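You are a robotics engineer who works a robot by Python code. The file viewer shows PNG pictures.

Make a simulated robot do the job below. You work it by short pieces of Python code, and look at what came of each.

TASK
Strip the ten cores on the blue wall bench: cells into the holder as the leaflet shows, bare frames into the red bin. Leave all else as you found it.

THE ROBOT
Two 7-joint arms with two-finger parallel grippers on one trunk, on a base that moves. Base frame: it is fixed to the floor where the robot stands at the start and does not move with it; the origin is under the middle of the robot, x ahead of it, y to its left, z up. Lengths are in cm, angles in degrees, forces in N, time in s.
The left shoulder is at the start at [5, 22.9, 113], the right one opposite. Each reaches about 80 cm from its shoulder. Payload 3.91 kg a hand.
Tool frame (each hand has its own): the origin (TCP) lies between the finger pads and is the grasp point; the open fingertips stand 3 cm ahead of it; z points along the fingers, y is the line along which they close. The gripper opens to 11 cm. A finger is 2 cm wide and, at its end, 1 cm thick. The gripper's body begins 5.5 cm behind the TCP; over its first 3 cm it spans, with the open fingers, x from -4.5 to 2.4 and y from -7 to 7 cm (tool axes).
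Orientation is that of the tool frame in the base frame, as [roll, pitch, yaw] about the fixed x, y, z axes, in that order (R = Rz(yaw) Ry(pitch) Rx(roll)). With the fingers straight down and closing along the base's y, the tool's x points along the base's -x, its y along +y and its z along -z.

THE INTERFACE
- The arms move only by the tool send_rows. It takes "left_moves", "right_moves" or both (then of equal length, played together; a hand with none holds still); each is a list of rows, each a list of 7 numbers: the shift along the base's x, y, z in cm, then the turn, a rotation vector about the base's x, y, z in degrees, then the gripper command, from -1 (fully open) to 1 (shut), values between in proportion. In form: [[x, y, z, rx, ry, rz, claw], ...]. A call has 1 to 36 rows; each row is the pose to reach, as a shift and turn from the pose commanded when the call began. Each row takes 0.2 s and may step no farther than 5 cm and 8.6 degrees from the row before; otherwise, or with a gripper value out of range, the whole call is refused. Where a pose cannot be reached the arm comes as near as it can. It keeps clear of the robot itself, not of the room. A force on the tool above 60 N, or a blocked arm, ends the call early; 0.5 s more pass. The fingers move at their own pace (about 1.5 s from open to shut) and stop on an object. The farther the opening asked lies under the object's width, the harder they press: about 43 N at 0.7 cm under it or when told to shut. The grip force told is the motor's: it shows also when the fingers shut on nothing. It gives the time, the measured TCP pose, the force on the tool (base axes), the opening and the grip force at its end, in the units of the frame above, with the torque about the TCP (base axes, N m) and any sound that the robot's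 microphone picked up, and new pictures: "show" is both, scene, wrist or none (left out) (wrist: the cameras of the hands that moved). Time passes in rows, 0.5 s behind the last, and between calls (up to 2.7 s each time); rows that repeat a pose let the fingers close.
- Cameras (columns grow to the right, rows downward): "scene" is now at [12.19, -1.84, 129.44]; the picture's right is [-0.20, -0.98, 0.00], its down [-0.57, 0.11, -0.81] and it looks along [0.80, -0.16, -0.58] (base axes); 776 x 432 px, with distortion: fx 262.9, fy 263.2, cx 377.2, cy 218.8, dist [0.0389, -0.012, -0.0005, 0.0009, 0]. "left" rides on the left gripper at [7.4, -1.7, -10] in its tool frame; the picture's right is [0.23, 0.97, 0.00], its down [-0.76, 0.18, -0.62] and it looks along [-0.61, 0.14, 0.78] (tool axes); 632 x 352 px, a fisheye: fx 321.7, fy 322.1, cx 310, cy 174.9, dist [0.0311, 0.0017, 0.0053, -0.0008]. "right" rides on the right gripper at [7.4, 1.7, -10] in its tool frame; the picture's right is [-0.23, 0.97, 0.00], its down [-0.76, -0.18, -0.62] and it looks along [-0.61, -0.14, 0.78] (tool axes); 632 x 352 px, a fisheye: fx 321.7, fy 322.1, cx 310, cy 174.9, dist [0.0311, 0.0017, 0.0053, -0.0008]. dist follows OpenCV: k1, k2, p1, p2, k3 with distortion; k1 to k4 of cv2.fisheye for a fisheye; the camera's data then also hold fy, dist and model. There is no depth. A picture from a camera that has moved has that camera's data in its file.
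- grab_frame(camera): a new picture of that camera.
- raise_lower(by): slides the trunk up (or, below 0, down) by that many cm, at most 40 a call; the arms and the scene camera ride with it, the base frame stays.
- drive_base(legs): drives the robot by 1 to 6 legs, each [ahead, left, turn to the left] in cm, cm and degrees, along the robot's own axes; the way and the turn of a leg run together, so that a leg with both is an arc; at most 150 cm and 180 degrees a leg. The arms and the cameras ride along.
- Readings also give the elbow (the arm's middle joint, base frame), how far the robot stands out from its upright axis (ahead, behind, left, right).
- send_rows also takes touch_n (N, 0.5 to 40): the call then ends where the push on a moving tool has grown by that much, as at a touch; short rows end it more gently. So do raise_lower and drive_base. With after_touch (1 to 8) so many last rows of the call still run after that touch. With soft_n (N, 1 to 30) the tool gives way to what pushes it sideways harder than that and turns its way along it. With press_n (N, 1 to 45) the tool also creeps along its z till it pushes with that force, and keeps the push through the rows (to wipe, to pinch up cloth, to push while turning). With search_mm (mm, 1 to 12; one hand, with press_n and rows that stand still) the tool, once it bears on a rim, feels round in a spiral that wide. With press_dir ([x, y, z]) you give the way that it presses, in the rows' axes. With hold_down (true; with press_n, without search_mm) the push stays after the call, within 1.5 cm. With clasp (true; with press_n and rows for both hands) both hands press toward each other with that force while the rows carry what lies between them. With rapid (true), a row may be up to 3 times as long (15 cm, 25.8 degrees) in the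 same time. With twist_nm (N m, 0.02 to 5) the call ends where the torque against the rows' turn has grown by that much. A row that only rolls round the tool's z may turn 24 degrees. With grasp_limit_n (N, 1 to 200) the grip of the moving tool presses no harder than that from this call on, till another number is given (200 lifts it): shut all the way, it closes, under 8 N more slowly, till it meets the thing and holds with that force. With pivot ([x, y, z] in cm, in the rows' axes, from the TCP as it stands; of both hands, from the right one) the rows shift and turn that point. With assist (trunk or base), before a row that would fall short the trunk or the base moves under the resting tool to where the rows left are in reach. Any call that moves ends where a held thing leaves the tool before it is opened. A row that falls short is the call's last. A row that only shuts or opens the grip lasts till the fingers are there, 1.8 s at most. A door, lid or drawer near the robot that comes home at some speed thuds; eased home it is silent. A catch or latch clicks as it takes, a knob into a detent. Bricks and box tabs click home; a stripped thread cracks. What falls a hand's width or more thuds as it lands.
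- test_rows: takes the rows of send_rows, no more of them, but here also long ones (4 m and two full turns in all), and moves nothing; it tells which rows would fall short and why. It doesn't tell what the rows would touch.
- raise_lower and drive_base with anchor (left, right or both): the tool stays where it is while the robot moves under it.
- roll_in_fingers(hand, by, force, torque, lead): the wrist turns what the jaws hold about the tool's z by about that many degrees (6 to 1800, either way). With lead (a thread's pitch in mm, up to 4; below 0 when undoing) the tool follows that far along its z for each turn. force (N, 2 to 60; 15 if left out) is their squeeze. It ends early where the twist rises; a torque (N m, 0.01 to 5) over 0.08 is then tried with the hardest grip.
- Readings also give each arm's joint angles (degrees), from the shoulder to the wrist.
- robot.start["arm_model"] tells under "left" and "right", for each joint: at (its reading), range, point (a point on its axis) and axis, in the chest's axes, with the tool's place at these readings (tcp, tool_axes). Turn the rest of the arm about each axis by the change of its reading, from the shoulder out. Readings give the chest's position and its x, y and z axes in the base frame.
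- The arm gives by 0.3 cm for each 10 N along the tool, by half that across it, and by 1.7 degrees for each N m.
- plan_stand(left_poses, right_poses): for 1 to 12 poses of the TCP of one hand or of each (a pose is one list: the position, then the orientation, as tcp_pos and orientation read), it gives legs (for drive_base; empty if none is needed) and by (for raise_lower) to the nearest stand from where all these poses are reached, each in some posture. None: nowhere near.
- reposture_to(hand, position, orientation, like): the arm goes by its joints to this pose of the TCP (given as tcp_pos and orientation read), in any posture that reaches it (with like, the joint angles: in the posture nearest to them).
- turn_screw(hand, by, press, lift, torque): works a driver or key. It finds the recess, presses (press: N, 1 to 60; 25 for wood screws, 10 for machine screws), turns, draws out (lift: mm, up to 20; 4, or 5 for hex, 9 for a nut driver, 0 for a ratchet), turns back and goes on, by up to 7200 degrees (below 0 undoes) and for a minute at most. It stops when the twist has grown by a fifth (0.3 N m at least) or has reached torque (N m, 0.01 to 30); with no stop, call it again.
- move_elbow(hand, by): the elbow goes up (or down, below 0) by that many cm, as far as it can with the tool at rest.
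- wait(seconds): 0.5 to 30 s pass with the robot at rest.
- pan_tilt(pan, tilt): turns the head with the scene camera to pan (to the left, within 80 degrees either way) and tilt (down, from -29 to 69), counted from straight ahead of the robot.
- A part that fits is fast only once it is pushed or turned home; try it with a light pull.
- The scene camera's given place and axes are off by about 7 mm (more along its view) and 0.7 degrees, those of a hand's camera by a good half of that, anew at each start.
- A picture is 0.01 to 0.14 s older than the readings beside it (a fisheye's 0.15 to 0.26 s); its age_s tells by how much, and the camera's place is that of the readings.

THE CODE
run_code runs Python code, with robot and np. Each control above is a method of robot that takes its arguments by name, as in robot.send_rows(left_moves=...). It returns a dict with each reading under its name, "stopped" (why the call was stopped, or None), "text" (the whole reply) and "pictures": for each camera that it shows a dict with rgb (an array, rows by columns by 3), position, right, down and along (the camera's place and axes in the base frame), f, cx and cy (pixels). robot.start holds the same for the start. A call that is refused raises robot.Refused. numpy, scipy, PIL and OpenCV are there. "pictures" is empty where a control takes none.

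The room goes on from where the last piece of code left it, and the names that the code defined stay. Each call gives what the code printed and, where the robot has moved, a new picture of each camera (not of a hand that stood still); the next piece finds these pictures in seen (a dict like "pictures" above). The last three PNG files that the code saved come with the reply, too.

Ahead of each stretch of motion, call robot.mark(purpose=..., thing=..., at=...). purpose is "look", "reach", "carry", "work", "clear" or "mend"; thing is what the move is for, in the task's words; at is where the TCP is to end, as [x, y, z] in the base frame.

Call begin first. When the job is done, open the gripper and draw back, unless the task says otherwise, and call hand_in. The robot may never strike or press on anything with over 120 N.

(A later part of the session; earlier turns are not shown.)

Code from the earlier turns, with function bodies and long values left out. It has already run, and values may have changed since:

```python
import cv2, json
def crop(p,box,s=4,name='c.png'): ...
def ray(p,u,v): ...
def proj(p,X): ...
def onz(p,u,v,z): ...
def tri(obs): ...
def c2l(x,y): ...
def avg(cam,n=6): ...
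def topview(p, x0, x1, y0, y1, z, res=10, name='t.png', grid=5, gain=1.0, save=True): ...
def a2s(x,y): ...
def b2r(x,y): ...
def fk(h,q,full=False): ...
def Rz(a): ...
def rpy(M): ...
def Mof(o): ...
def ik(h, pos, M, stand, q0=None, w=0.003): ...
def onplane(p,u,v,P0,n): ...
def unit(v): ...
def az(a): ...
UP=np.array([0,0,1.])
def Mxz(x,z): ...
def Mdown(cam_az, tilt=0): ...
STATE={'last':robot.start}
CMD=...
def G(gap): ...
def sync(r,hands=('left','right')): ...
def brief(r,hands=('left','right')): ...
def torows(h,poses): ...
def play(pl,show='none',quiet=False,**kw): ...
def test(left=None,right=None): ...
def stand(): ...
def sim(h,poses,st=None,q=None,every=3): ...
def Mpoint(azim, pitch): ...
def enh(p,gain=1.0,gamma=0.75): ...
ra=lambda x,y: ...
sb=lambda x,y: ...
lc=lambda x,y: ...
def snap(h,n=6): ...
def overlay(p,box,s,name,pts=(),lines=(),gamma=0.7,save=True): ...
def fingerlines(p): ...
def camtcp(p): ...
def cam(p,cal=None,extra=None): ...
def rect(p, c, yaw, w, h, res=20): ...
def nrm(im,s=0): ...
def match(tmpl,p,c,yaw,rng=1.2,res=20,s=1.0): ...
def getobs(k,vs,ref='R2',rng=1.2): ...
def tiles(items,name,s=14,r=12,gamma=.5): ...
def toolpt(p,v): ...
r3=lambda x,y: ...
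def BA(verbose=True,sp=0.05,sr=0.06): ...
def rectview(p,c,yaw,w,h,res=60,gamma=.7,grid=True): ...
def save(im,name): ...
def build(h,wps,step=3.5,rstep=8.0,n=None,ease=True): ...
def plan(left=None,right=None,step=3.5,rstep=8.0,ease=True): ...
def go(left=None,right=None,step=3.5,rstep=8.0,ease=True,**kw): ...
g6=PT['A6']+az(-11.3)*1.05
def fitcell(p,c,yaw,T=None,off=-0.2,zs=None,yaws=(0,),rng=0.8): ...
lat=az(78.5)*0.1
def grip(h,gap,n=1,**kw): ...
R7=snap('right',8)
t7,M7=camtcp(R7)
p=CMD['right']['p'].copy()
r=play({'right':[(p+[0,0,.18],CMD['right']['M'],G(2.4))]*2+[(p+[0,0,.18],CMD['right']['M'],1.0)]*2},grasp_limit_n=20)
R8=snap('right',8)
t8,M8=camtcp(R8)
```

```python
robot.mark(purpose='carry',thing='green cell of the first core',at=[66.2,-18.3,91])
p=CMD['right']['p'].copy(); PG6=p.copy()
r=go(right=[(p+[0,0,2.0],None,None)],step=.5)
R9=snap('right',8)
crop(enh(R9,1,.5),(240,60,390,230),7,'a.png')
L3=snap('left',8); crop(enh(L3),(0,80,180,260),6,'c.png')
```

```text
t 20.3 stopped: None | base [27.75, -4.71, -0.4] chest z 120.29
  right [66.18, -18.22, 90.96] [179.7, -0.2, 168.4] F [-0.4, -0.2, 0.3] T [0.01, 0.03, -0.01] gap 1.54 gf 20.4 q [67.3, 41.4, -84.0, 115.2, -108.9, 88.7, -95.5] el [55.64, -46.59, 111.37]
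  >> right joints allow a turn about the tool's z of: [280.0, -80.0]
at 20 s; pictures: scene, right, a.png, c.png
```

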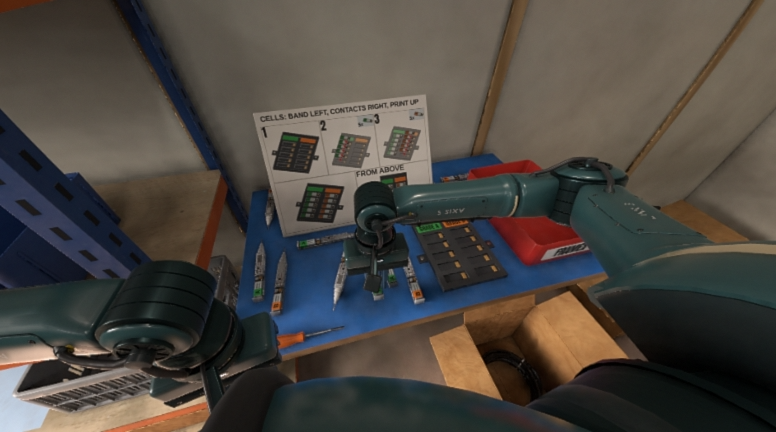

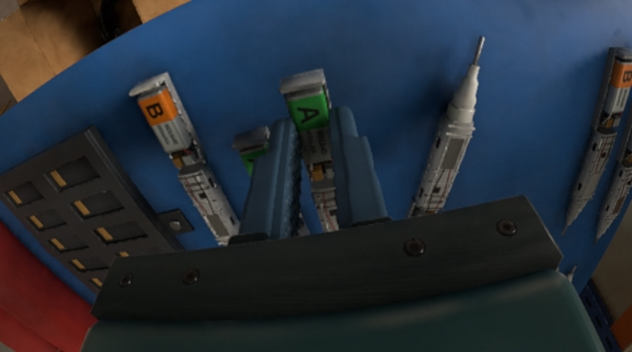

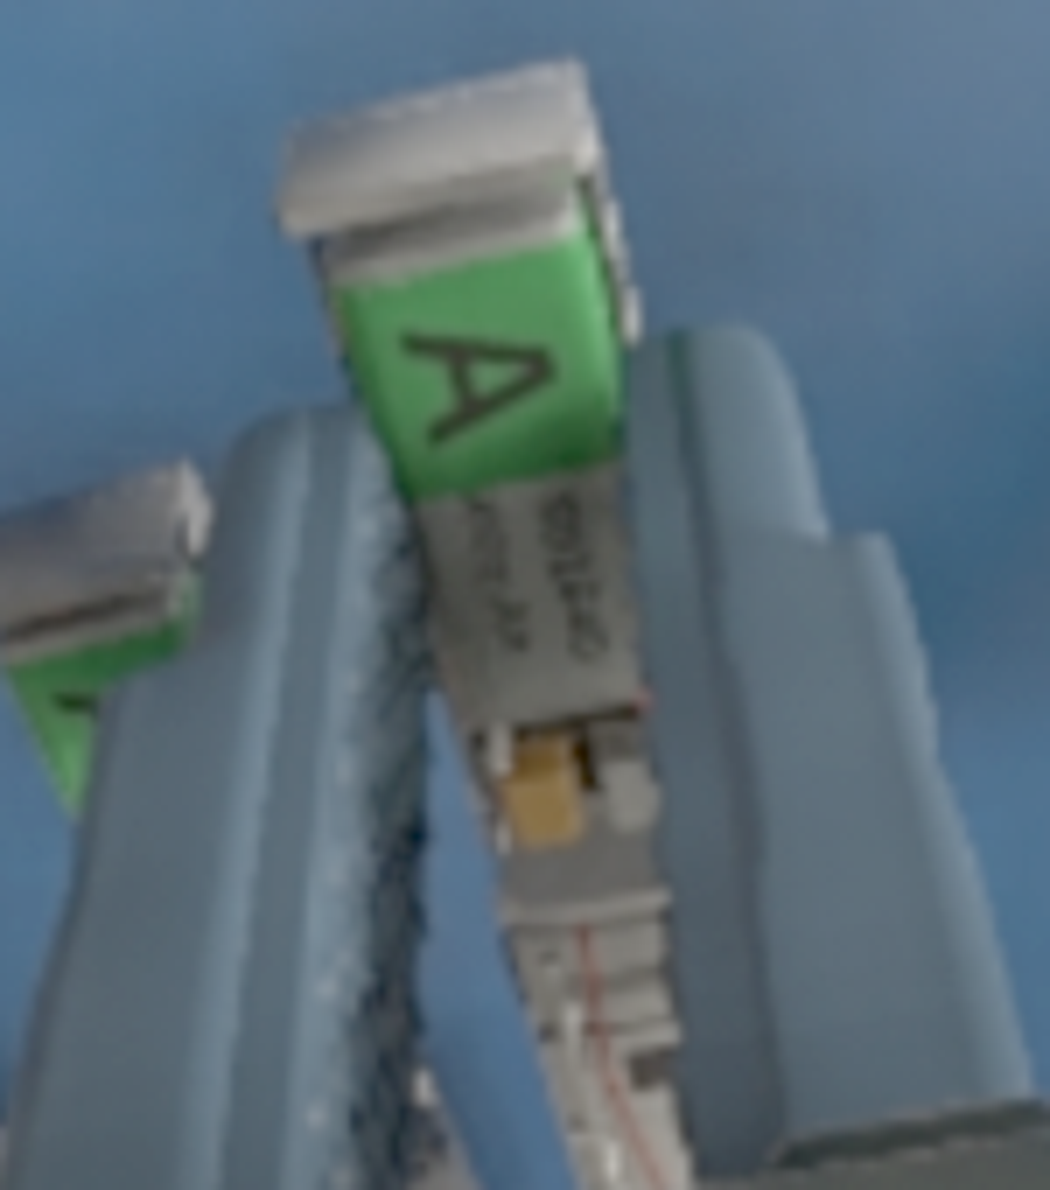

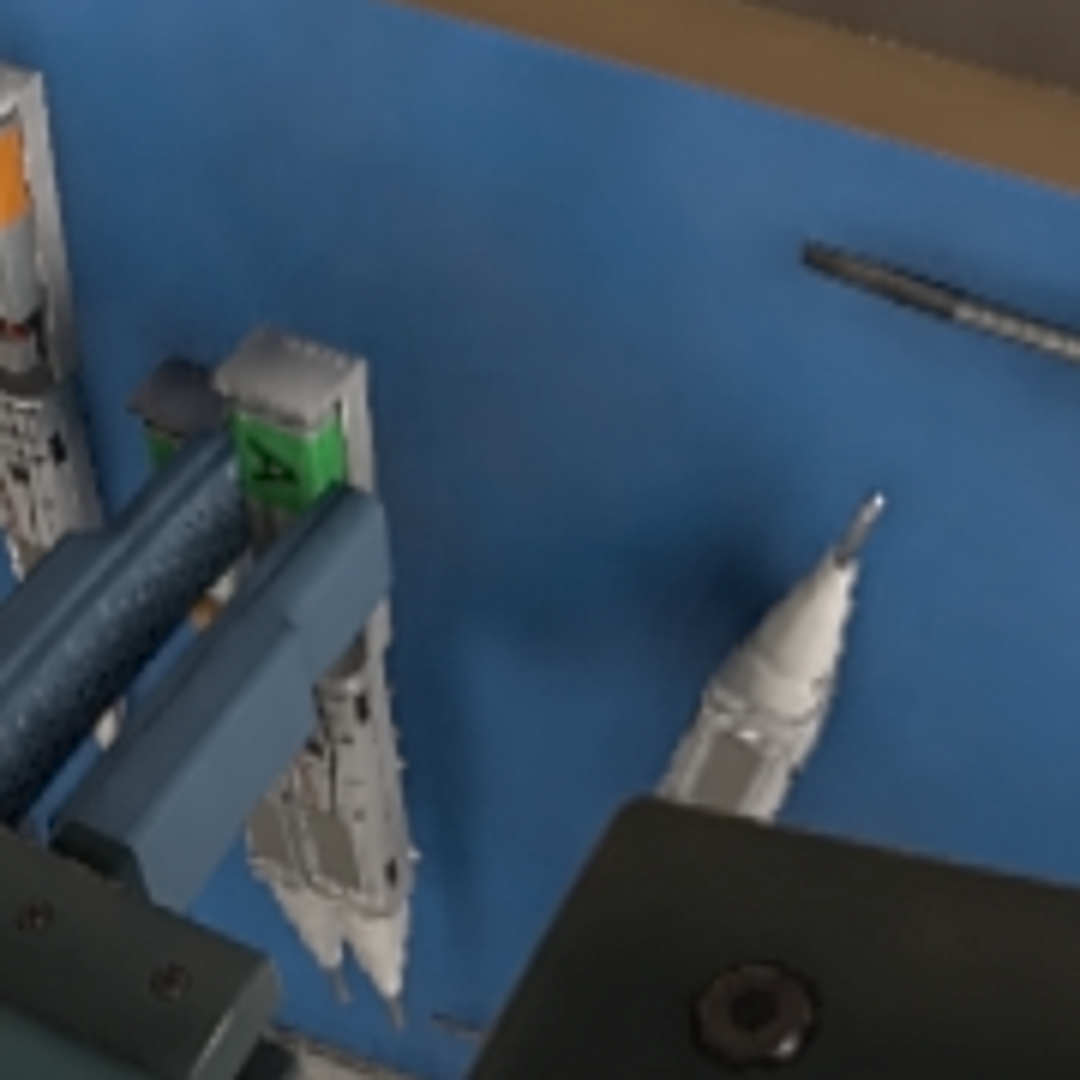

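```python
V=np.array([69,-10,96.5]); aL=-60; bC=38; SV=4.7
ML=Mxz(az(aL-90),az(aL)); PL=V-1.4*az(aL)
MRV=Mdown(bC+180); PRV=V-SV*az(bC)+[0,0,3.25]
print(PL,PRV,ML)
pr=CMD['right']['p']
wl=[(PL-4*az(aL),ML,G(4)),(PL,None,None)]
wr=[(pr+[0,0,4],None,None),(PRV+2*az(aL),MRV,None),(PRV,None,None)]
pl=plan(wl,wr); sim('left',pl['left'],every=2); sim('right',pl['right'],every=4)
test(wl,wr)
for i in range(0,len(pl['left']),2): print(i,pl['left'][i][0],pl['right'][i][0])
```

```text
[68.3  -8.79 96.5 ] [ 65.3  -12.89  99.75] [[-0.87  0.    0.5 ]
 [-0.5  -0.   -0.87]
 [ 0.   -1.    0.  ]]
0 [55.4   3.92 97.17] [  85.   36.  -95.  137. -101.   84.  -77.] err 0.00 elbow [ 59.4   34.84 117.68]
2 [57.29  2.32 97.05] [  80.   44.  -93.  139. -110.   72.  -78.] err 0.00 elbow [ 56.7   38.21 116.  ]
4 [59.18  0.71 96.94] [  73.   50.  -92.  139. -121.   57.  -77.] err 0.00 elbow [ 53.81  40.71 113.94]
6 [61.08 -0.89 96.82] [  63.   54.  -89.  138. -135.   41.  -73.] err 0.00 elbow [ 51.15  42.07 111.36]
8 [62.97 -2.5  96.71] [  48.   54.  -82.  133. -151.   27.  -66.] err 0.00 elbow [ 48.45  42.1  107.33]
10 [64.86 -4.1  96.59] [  27.   48.  -65.  126. -162.   14.  -66.] err 0.00 elbow [ 44.25  40.   100.96]
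12 [67.11 -6.73 96.5 ] [  18.   37.  -57.  117. -162.    4.  -74.] err 0.00 elbow [42.16 35.52 96.01]
14 [68.29 -8.77 96.5 ] [  20.   33.  -58.  114. -162.    6.  -74.] err 0.00 elbow [43.53 33.57 95.26]
15 [68.3  -8.79 96.5 ] [  20.   33.  -58.  114. -162.    6.  -74.] err 0.00 elbow [43.55 33.55 95.25]
0 [ 66.22 -18.46  91.83] [  68.   42.  -83.  116. -108.   90.  -95.] err 0.00 elbow [ 55.63 -46.69 111.45]
4 [ 66.24 -17.5   96.03] [  73.   40.  -81.  117. -102.   94. -106.] err 0.00 elbow [ 56.79 -46.06 113.37]
8 [ 66.27 -16.01  97.95] [  76.   37.  -81.  117.  -99.   95. -122.] err 0.00 elbow [ 57.97 -44.83 114.44]
12 [ 66.03 -14.16  99.75] [  79.   34.  -81.  116.  -97.   97. -137.] err 0.00 elbow [ 59.2  -43.25 115.42]
15 [ 65.3  -12.89  99.75] [  79.   32.  -81.  116.  -97.   97. -135.] err 0.00 elbow [ 59.76 -42.24 115.3 ]
every row is in reach
0 [55.4   3.92 97.17] [ 66.22 -18.46  91.83]
2 [57.29  2.32 97.05] [ 66.22 -18.24  95.07]
4 [59.18  0.71 96.94] [ 66.24 -17.5   96.03]
6 [61.08 -0.89 96.82] [ 66.25 -16.76  96.99]
8 [62.97 -2.5  96.71] [ 66.27 -16.01  97.95]
10 [64.86 -4.1  96.59] [ 66.28 -15.27  98.91]
12 [67.11 -6.73 96.5 ] [ 66.03 -14.16  99.75]
14 [68.29 -8.77 96.5 ] [ 65.3  -12.9   99.75]
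at 20 s; pictures: scene
```

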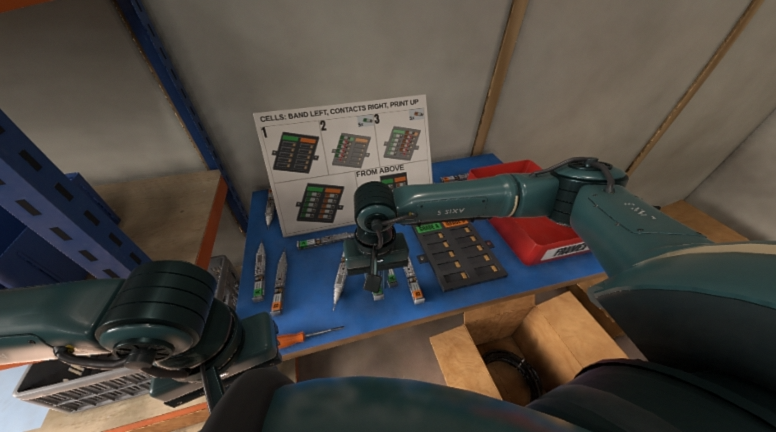

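```python
V=np.array([69,-11,96.5]); aL=-66; bC=30; SV=4.7
ML=Mxz(az(aL-90),az(aL)); PL=V-1.4*az(aL)
MRV=Mdown(bC+180); PRV=V-SV*az(bC)+[0,0,3.25]
robot.mark(purpose='carry',thing='first core, to the left hand',at=PRV.tolist())
pr=CMD['right']['p']
wl=[(PL-4.5*az(aL),ML,G(3.6))]
wr=[(pr+[0,0,4],None,None),(PRV,MRV,None)]
r=go(wl,wr)
L4=snap('left',8);R10=snap('right',6)
crop(enh(L4),(150,0,480,250),4,'c.png')
```

```text
t 23.7 stopped: None | base [27.75, -4.71, -0.4] chest z 120.29
  left [66.5, -5.54, 96.49] [-90.0, 0.2, -155.8] F [0.4, 0.8, -0.2] T [-0.03, 0.0, 0.0] gap 3.58 gf 0.0 q [27.7, 43.4, -67.0, 116.2, -151.1, -3.2, -77.2] el [45.17, 38.23, 99.56]
  right [64.88, -13.12, 99.73] [-179.8, 0.1, -150.2] F [0.0, -0.3, -1.1] T [-0.01, 0.02, -0.03] gap 1.54 gf 20.3 q [78.3, 32.4, -80.4, 117.7, -97.5, 97.5, -126.1] el [59.55, -42.64, 114.95]
  >> left joints allow a turn about the tool's z of: [100.0, -290.0]
  >> right joints allow a turn about the tool's z of: [300.0, -40.0]
at 24 s; pictures: scene, right, left, c.png
```

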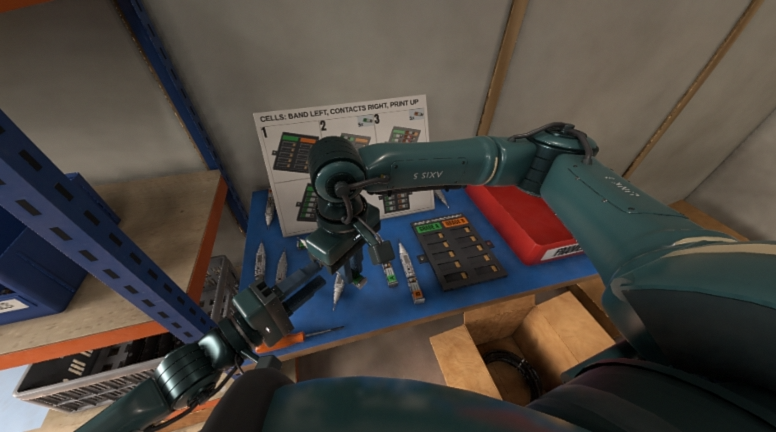

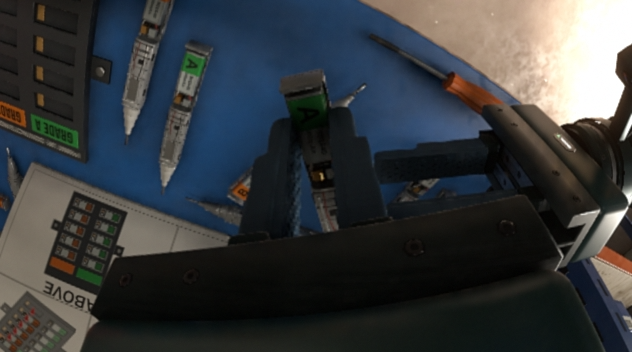

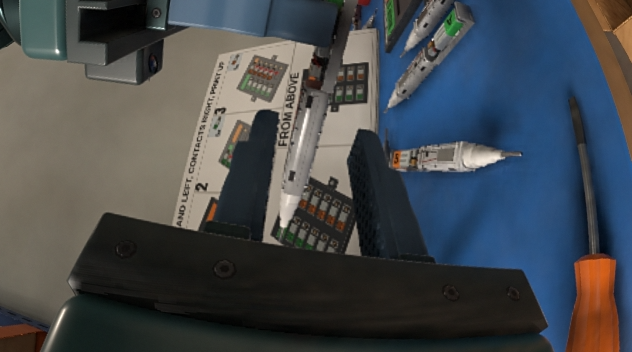

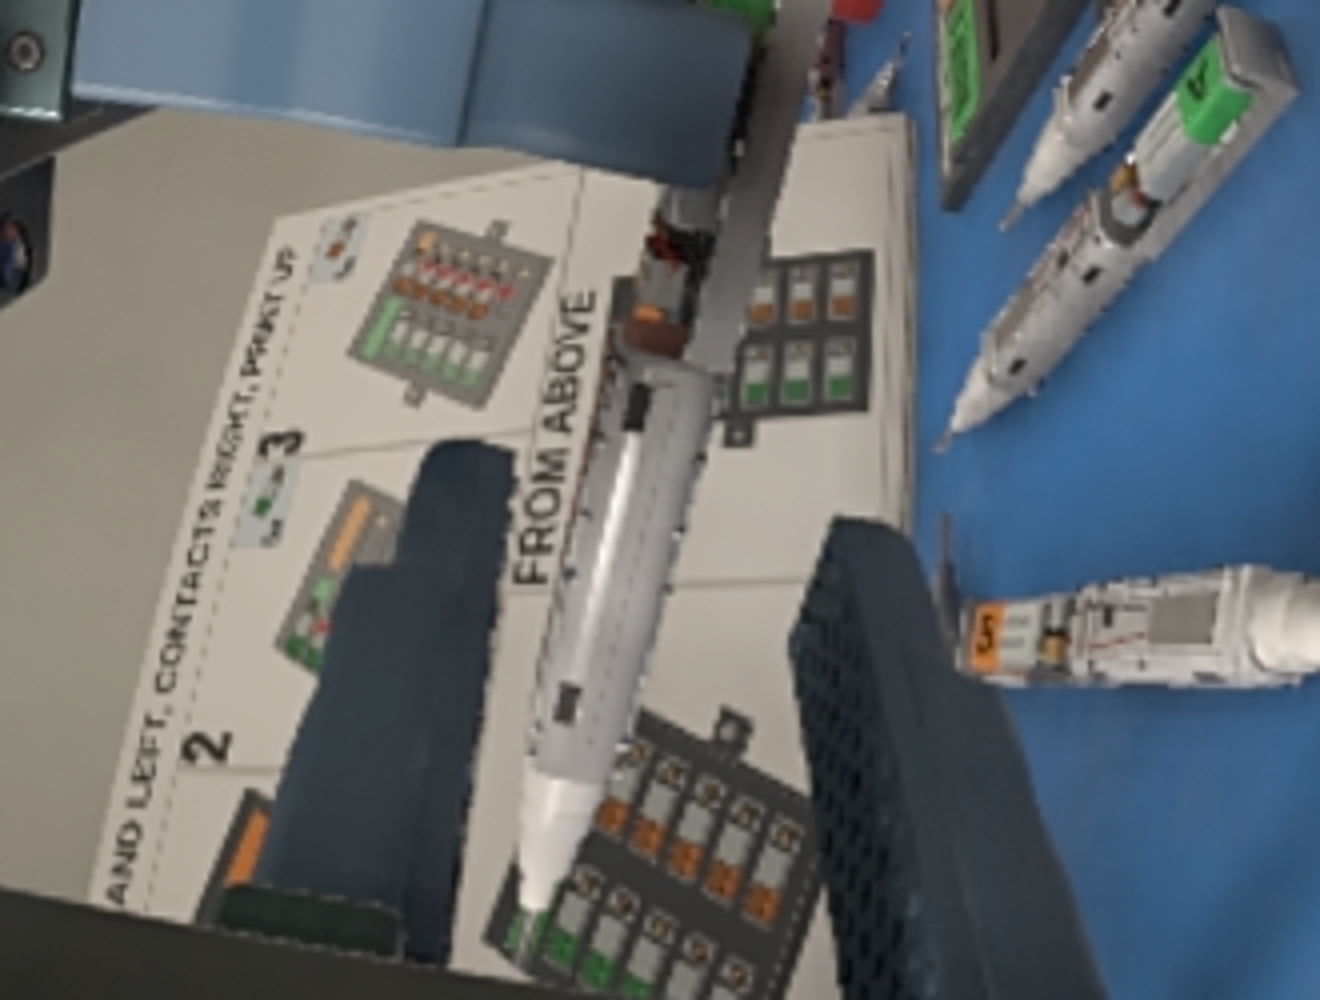

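```python
def planeview(p,o,u,v,w,h,res=80,gamma=.6,grid=True):
    a=(np.arange(int(w*res))+.5)/res-w/2; b=(np.arange(int(h*res))+.5)/res-h/2
    X=np.array(o,float)+a[None,:,None]*np.array(u)+b[:,None,None]*np.array(v)
    q=cam(enh(p,1,gamma)); uv=proj(q,X).astype(np.float32); im=cv2.remap(q['rgb'],uv[...,0],uv[...,1],cv2.INTER_CUBIC)
    if grid:
        for a in np.arange(-int(w/2),int(w/2)+1):
            x=int((a+w/2)*res); cv2.putText(im,'%d'%a,(x-5,14),0,.4,(255,255,0),1)
            for b in np.arange(-int(h/2),int(h/2)+1): cv2.circle(im,(x,int((b+h/2)*res)),1 if b else 2,(255,0,255),-1)
    return im
tl,Ml=camtcp(L4); print(tl,CMD['left']['p'])
o=tl+Ml@[0,0,4.5+1.4]
save(np.vstack([planeview(L4,o+az(bC+90)*s+az(bC)*1.5,az(bC),-UP,18,4,80) for s in(0,0.9)]),'a.png')
```

```text
[66.59 -5.56 96.7 ] [66.6  -5.61 96.5 ]
at 24 s; pictures: a.png
```

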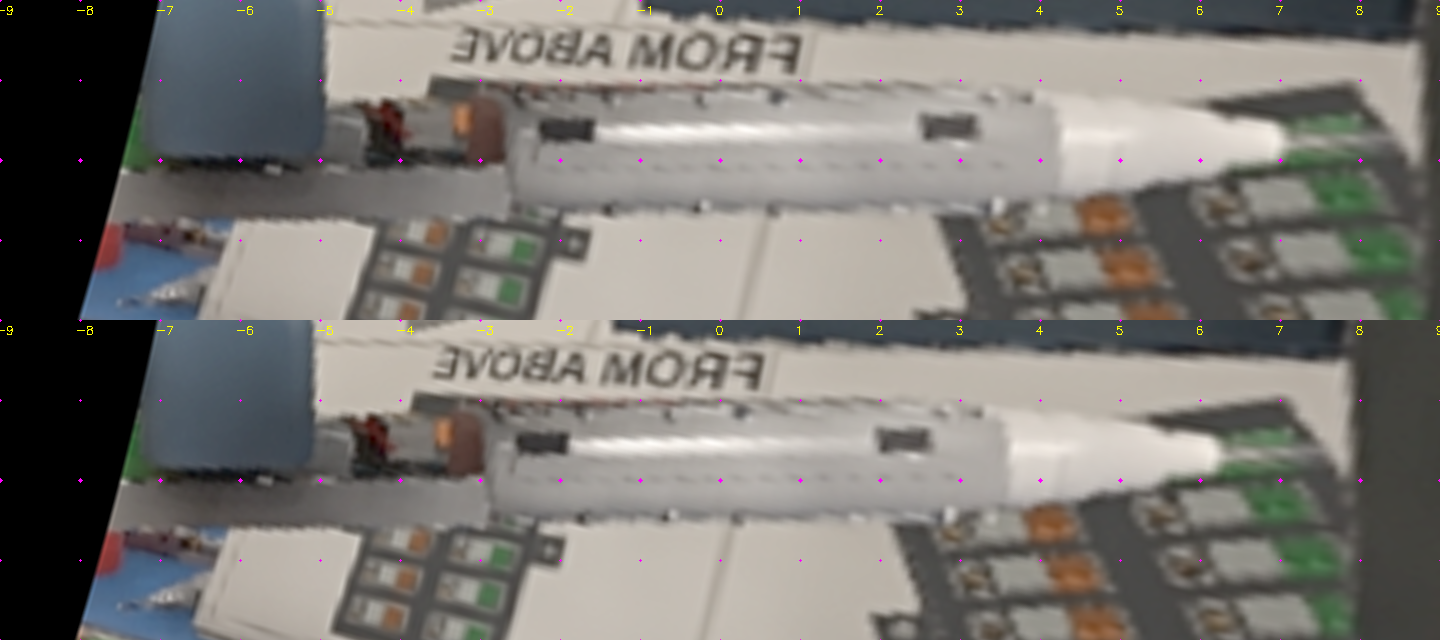

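```python
PL=PL+[0,0,.15]
robot.mark(purpose='reach',thing='frame of the first core',at=PL.tolist())
r=go(left=[(PL,None,G(2.6))],ease=False,quiet=True)
r=grip('left',0,2,grasp_limit_n=40); brief(r,['right'])
robot.mark(purpose='work',thing='green cell, pulled out of its frame',at=(PRV+[0,0,2]).tolist())
r=go(right=[(PRV+[0,0,.5],None,None)],step=.12,ease=False,touch_n=20); brief(r,['left'])
L5=snap('left',6)
crop(enh(L5),(150,0,480,250),4,'c.png')
```

```text
t 25.4 stopped: None | base [27.75, -4.71, -0.4] chest z 120.29
  left [68.37, -9.78, 96.77] [-90.1, 0.2, -155.8] F [0.1, 0.4, -0.3] T [0.09, -0.04, -0.05] gap 1.41 gf 42.8 q [30.4, 34.8, -67.2, 111.0, -151.0, 0.9, -78.1] el [47.35, 34.33, 98.04]
  >> left joints allow a turn about the tool's z of: [100.0, -320.0]
t 25.4 stopped: None | base [27.75, -4.71, -0.4] chest z 120.29
  right [64.79, -13.16, 99.76] [-179.8, 0.2, -150.2] F [0.0, 0.1, 0.9] T [0.0, 0.0, -0.01] gap 1.54 gf 20.9 q [78.3, 32.4, -80.4, 117.8, -97.5, 97.5, -126.1] el [59.91, -42.38, 115.33]
  >> left joints allow a turn about the tool's z of: [100.0, -320.0]
t 26.8 stopped: None | base [27.75, -4.71, -0.4] chest z 120.29
  right [64.86, -13.21, 100.06] [-179.7, 0.1, -150.2] F [0.6, 1.8, -4.0] T [-0.08, 0.03, 0.01] gap 1.54 gf 20.6 q [78.6, 32.4, -80.2, 117.7, -97.1, 97.9, -126.0] el [59.59, -42.56, 115.34]
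  >> right joints allow a turn about the tool's z of: [300.0, -40.0]
t 26.8 stopped: None | base [27.75, -4.71, -0.4] chest z 120.29
  left [68.54, -9.84, 97.05] [-89.9, -0.1, -155.9] F [-1.3, -0.8, 3.3] T [-0.02, 0.12, 0.02] gap 1.41 gf 42.8 q [30.3, 34.7, -67.0, 111.2, -150.9, 1.0, -78.0] el [47.23, 34.49, 97.53]
  >> right joints allow a turn about the tool's z of: [300.0, -40.0]
at 27 s; pictures: scene, right, left, c.png
```

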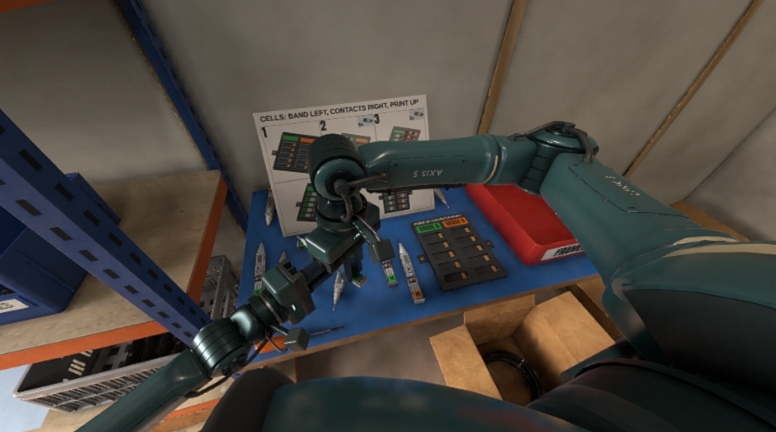

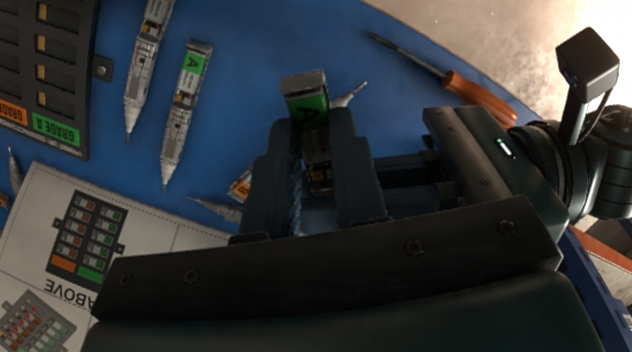

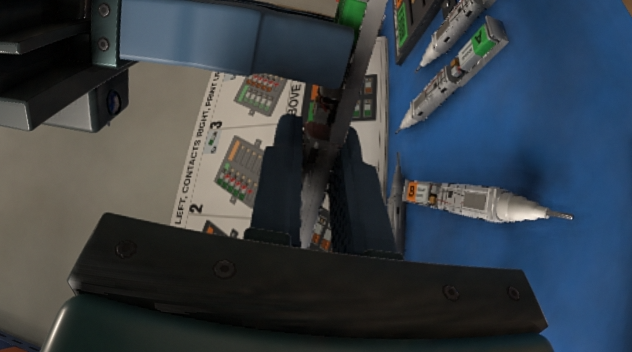

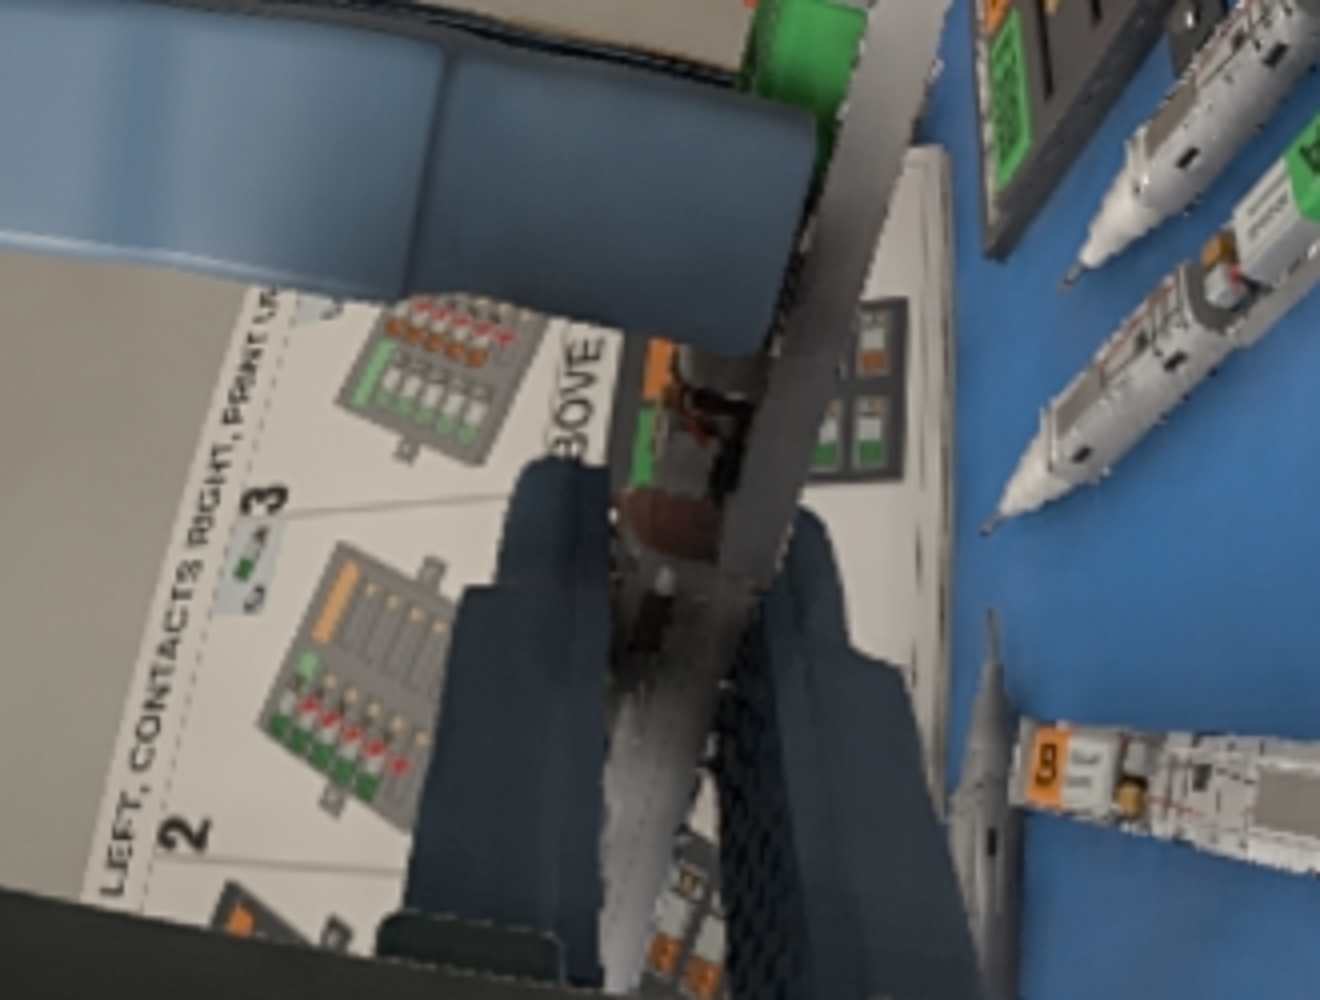

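```python
r=go(right=[(PRV+[0,0,1.3],None,None)],step=.15,ease=False,touch_n=16); brief(r,['left'])
L5=snap('left',6)
crop(enh(L5),(150,0,480,250),4,'c.png')
```

```text
!! off by right 0.44
t 28.6 stopped: None | base [27.75, -4.71, -0.4] chest z 120.29
  right [64.92, -13.15, 100.66] [-179.7, -0.1, -150.2] F [1.3, 0.4, -11.8] T [-0.12, 0.09, -0.01] gap 1.54 gf 20.5 q [79.2, 32.3, -79.7, 117.6, -96.1, 98.5, -126.1] el [59.44, -42.2, 115.47]
  >> right joints allow a turn about the tool's z of: [300.0, -40.0]
t 28.6 stopped: None | base [27.75, -4.71, -0.4] chest z 120.29
  left [68.51, -9.76, 97.46] [-89.2, -0.5, -155.9] F [-0.6, -1.0, 11.1] T [-0.21, 0.31, 0.03] gap 1.41 gf 42.7 q [30.4, 34.6, -66.7, 111.5, -150.6, 0.8, -77.7] el [47.38, 34.33, 97.76]
  >> right joints allow a turn about the tool's z of: [300.0, -40.0]
at 29 s; pictures: scene, right, left, c.png
```

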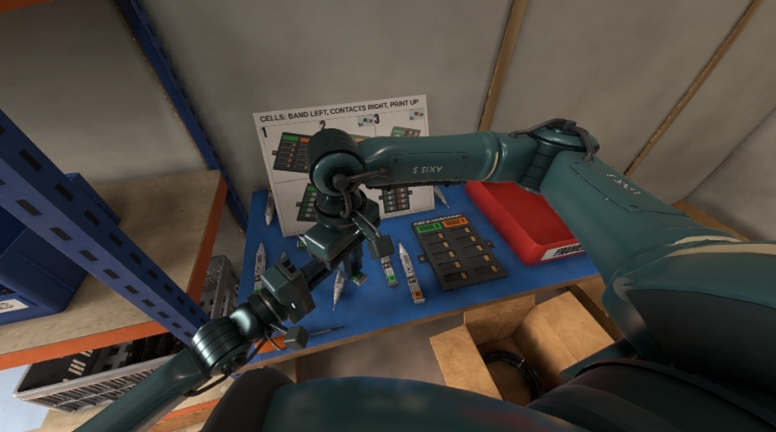

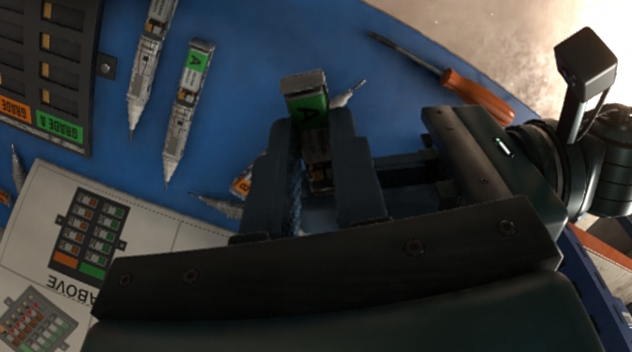

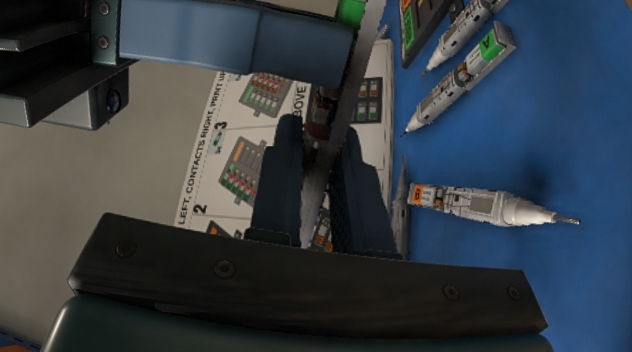

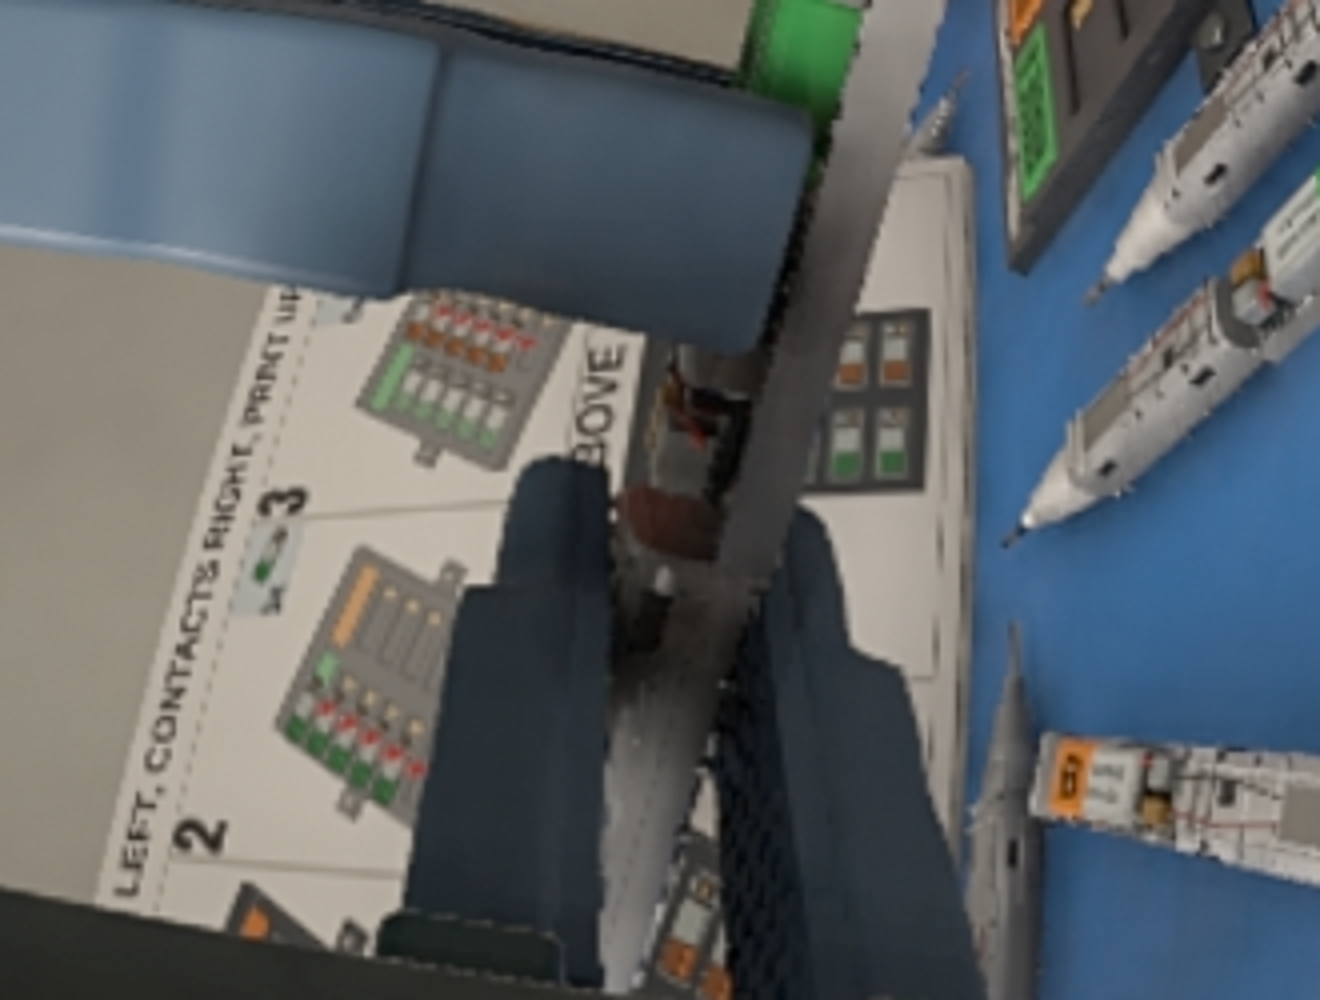

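```python
r=go(right=[(PRV+[0,0,2.0],None,None)],step=.15,ease=False,touch_n=12); brief(r,['left'])
L5=snap('left',6)
crop(enh(L5),(150,0,480,250),4,'c.png')
```

```text
t 30.1 stopped: None | base [27.75, -4.71, -0.4] chest z 120.29
  right [64.74, -13.25, 101.74] [-179.7, 0.1, -150.2] F [0.1, -0.3, 0.0] T [0.0, -0.01, 0.05] gap 1.54 gf 20.2 q [80.1, 32.4, -78.7, 118.1, -94.8, 99.2, -125.6] el [59.82, -42.65, 116.21]
  >> right joints allow a turn about the tool's z of: [300.0, -40.0]
  >> heard: pop
t 30.1 stopped: None | base [27.75, -4.71, -0.4] chest z 120.29
  left [68.42, -9.68, 96.78] [-90.0, 0.1, -155.8] F [-0.1, 0.1, -1.0] T [0.04, 0.0, -0.02] gap 1.41 gf 42.8 q [30.5, 34.8, -67.2, 111.1, -150.9, 0.9, -78.0] el [47.19, 34.7, 97.75]
  >> right joints allow a turn about the tool's z of: [300.0, -40.0]
  >> heard: pop
at 30 s; pictures: scene, right, left, c.png
```

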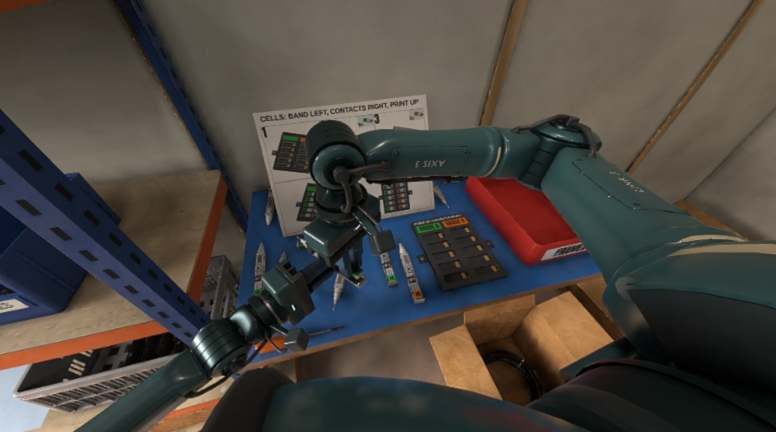

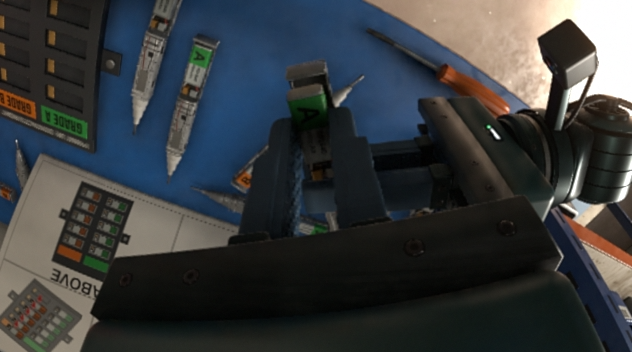

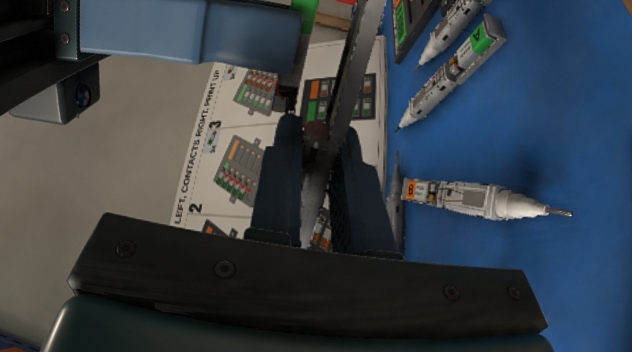

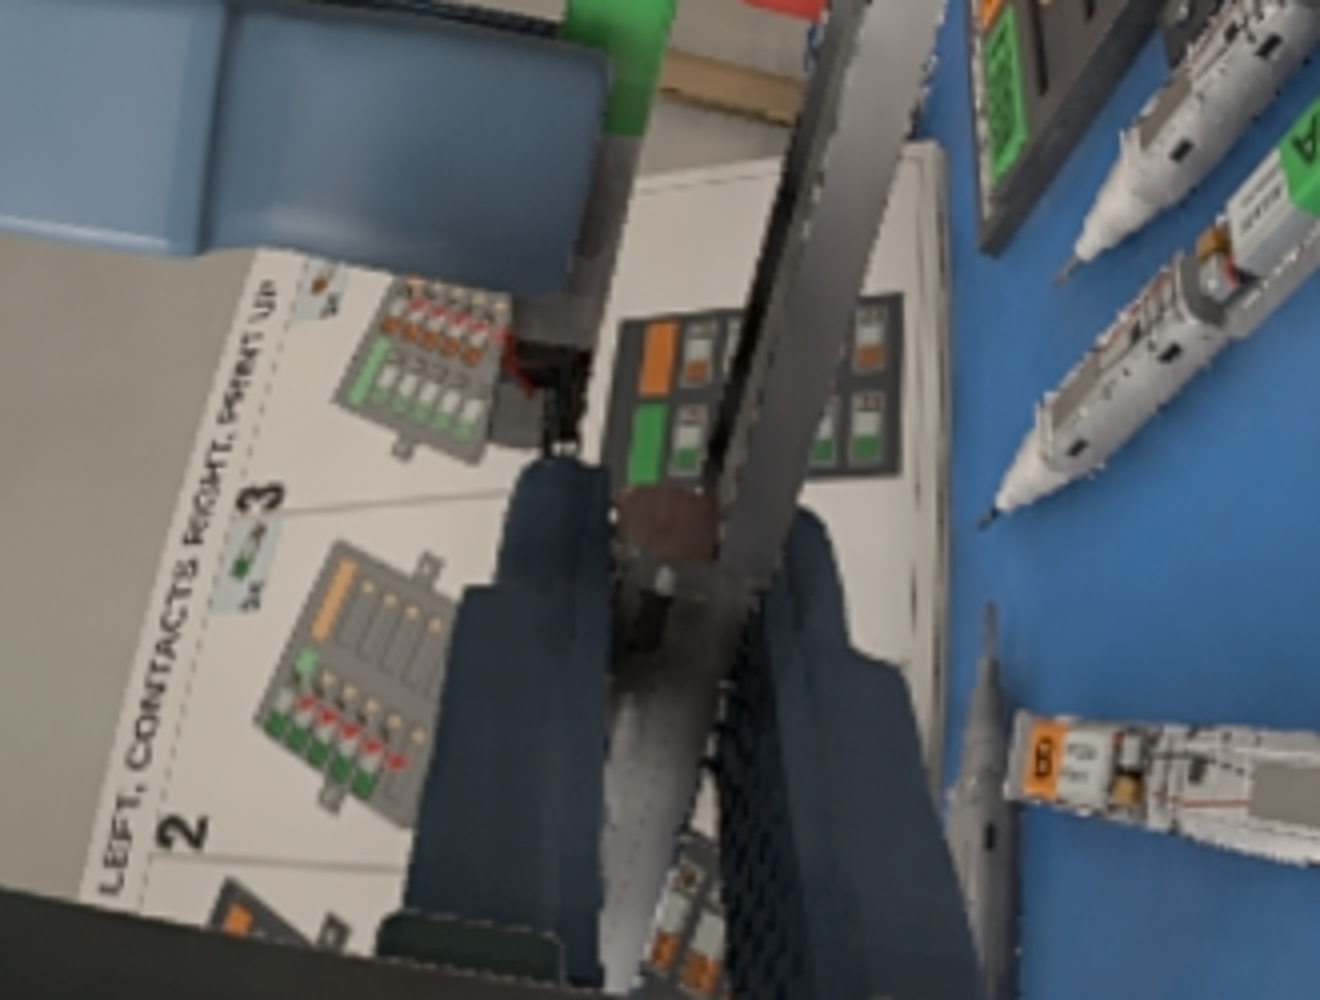

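```python
HA=-7.8
PA0=np.array([62.41,-37.71,85.43])
def pad(col,i): return PA0+az(HA)*3.065*i+az(HA-90)*7.43*col
MH=Mdown(HA+90)
ph=pad(0,4)+az(HA+90)*2.15; ph[2]=92
robot.mark(purpose='carry',thing='green cell into the holder',at=[ph[0],ph[1],89])
pr=CMD['right']['p']
r=go(right=[(pr+[.3,-3.5,.8],Mdown(bC+180-12),None),(ph+[-2,6,6],Mdown(HA+90+25),None),(ph,MH,None)])
R11=snap('right',8); t,M=camtcp(R11); print(t,rpy(M),CMD['right']['p'])
crop(enh(R11,1,.55),(100,0,520,250),3.4,'a.png')
save(planeview(R11,pad(0,2)*[1,1,0]+[0,0,86]+az(HA+90)*(-1),az(HA-90),az(HA+180),18,22,55,gamma=.5),'b.png')
```

```text
t 34.1 stopped: None | base [27.75, -4.71, -0.4] chest z 120.29
  right [74.77, -37.02, 91.83] [-179.6, 0.3, 82.1] F [0.9, 0.3, 0.3] T [0.01, -0.01, -0.03] gap 1.54 gf 20.7 q [65.9, 58.2, -74.5, 95.3, -102.9, 86.4, -46.5] el [49.59, -52.85, 113.6]
  >> right joints allow a turn about the tool's z of: [220.0, -120.0]
[ 74.64 -37.36  91.92] [-179.72    0.36   82.09] [ 74.85 -37.24  92.  ]
at 34 s; pictures: scene, right, a.png, b.png
```

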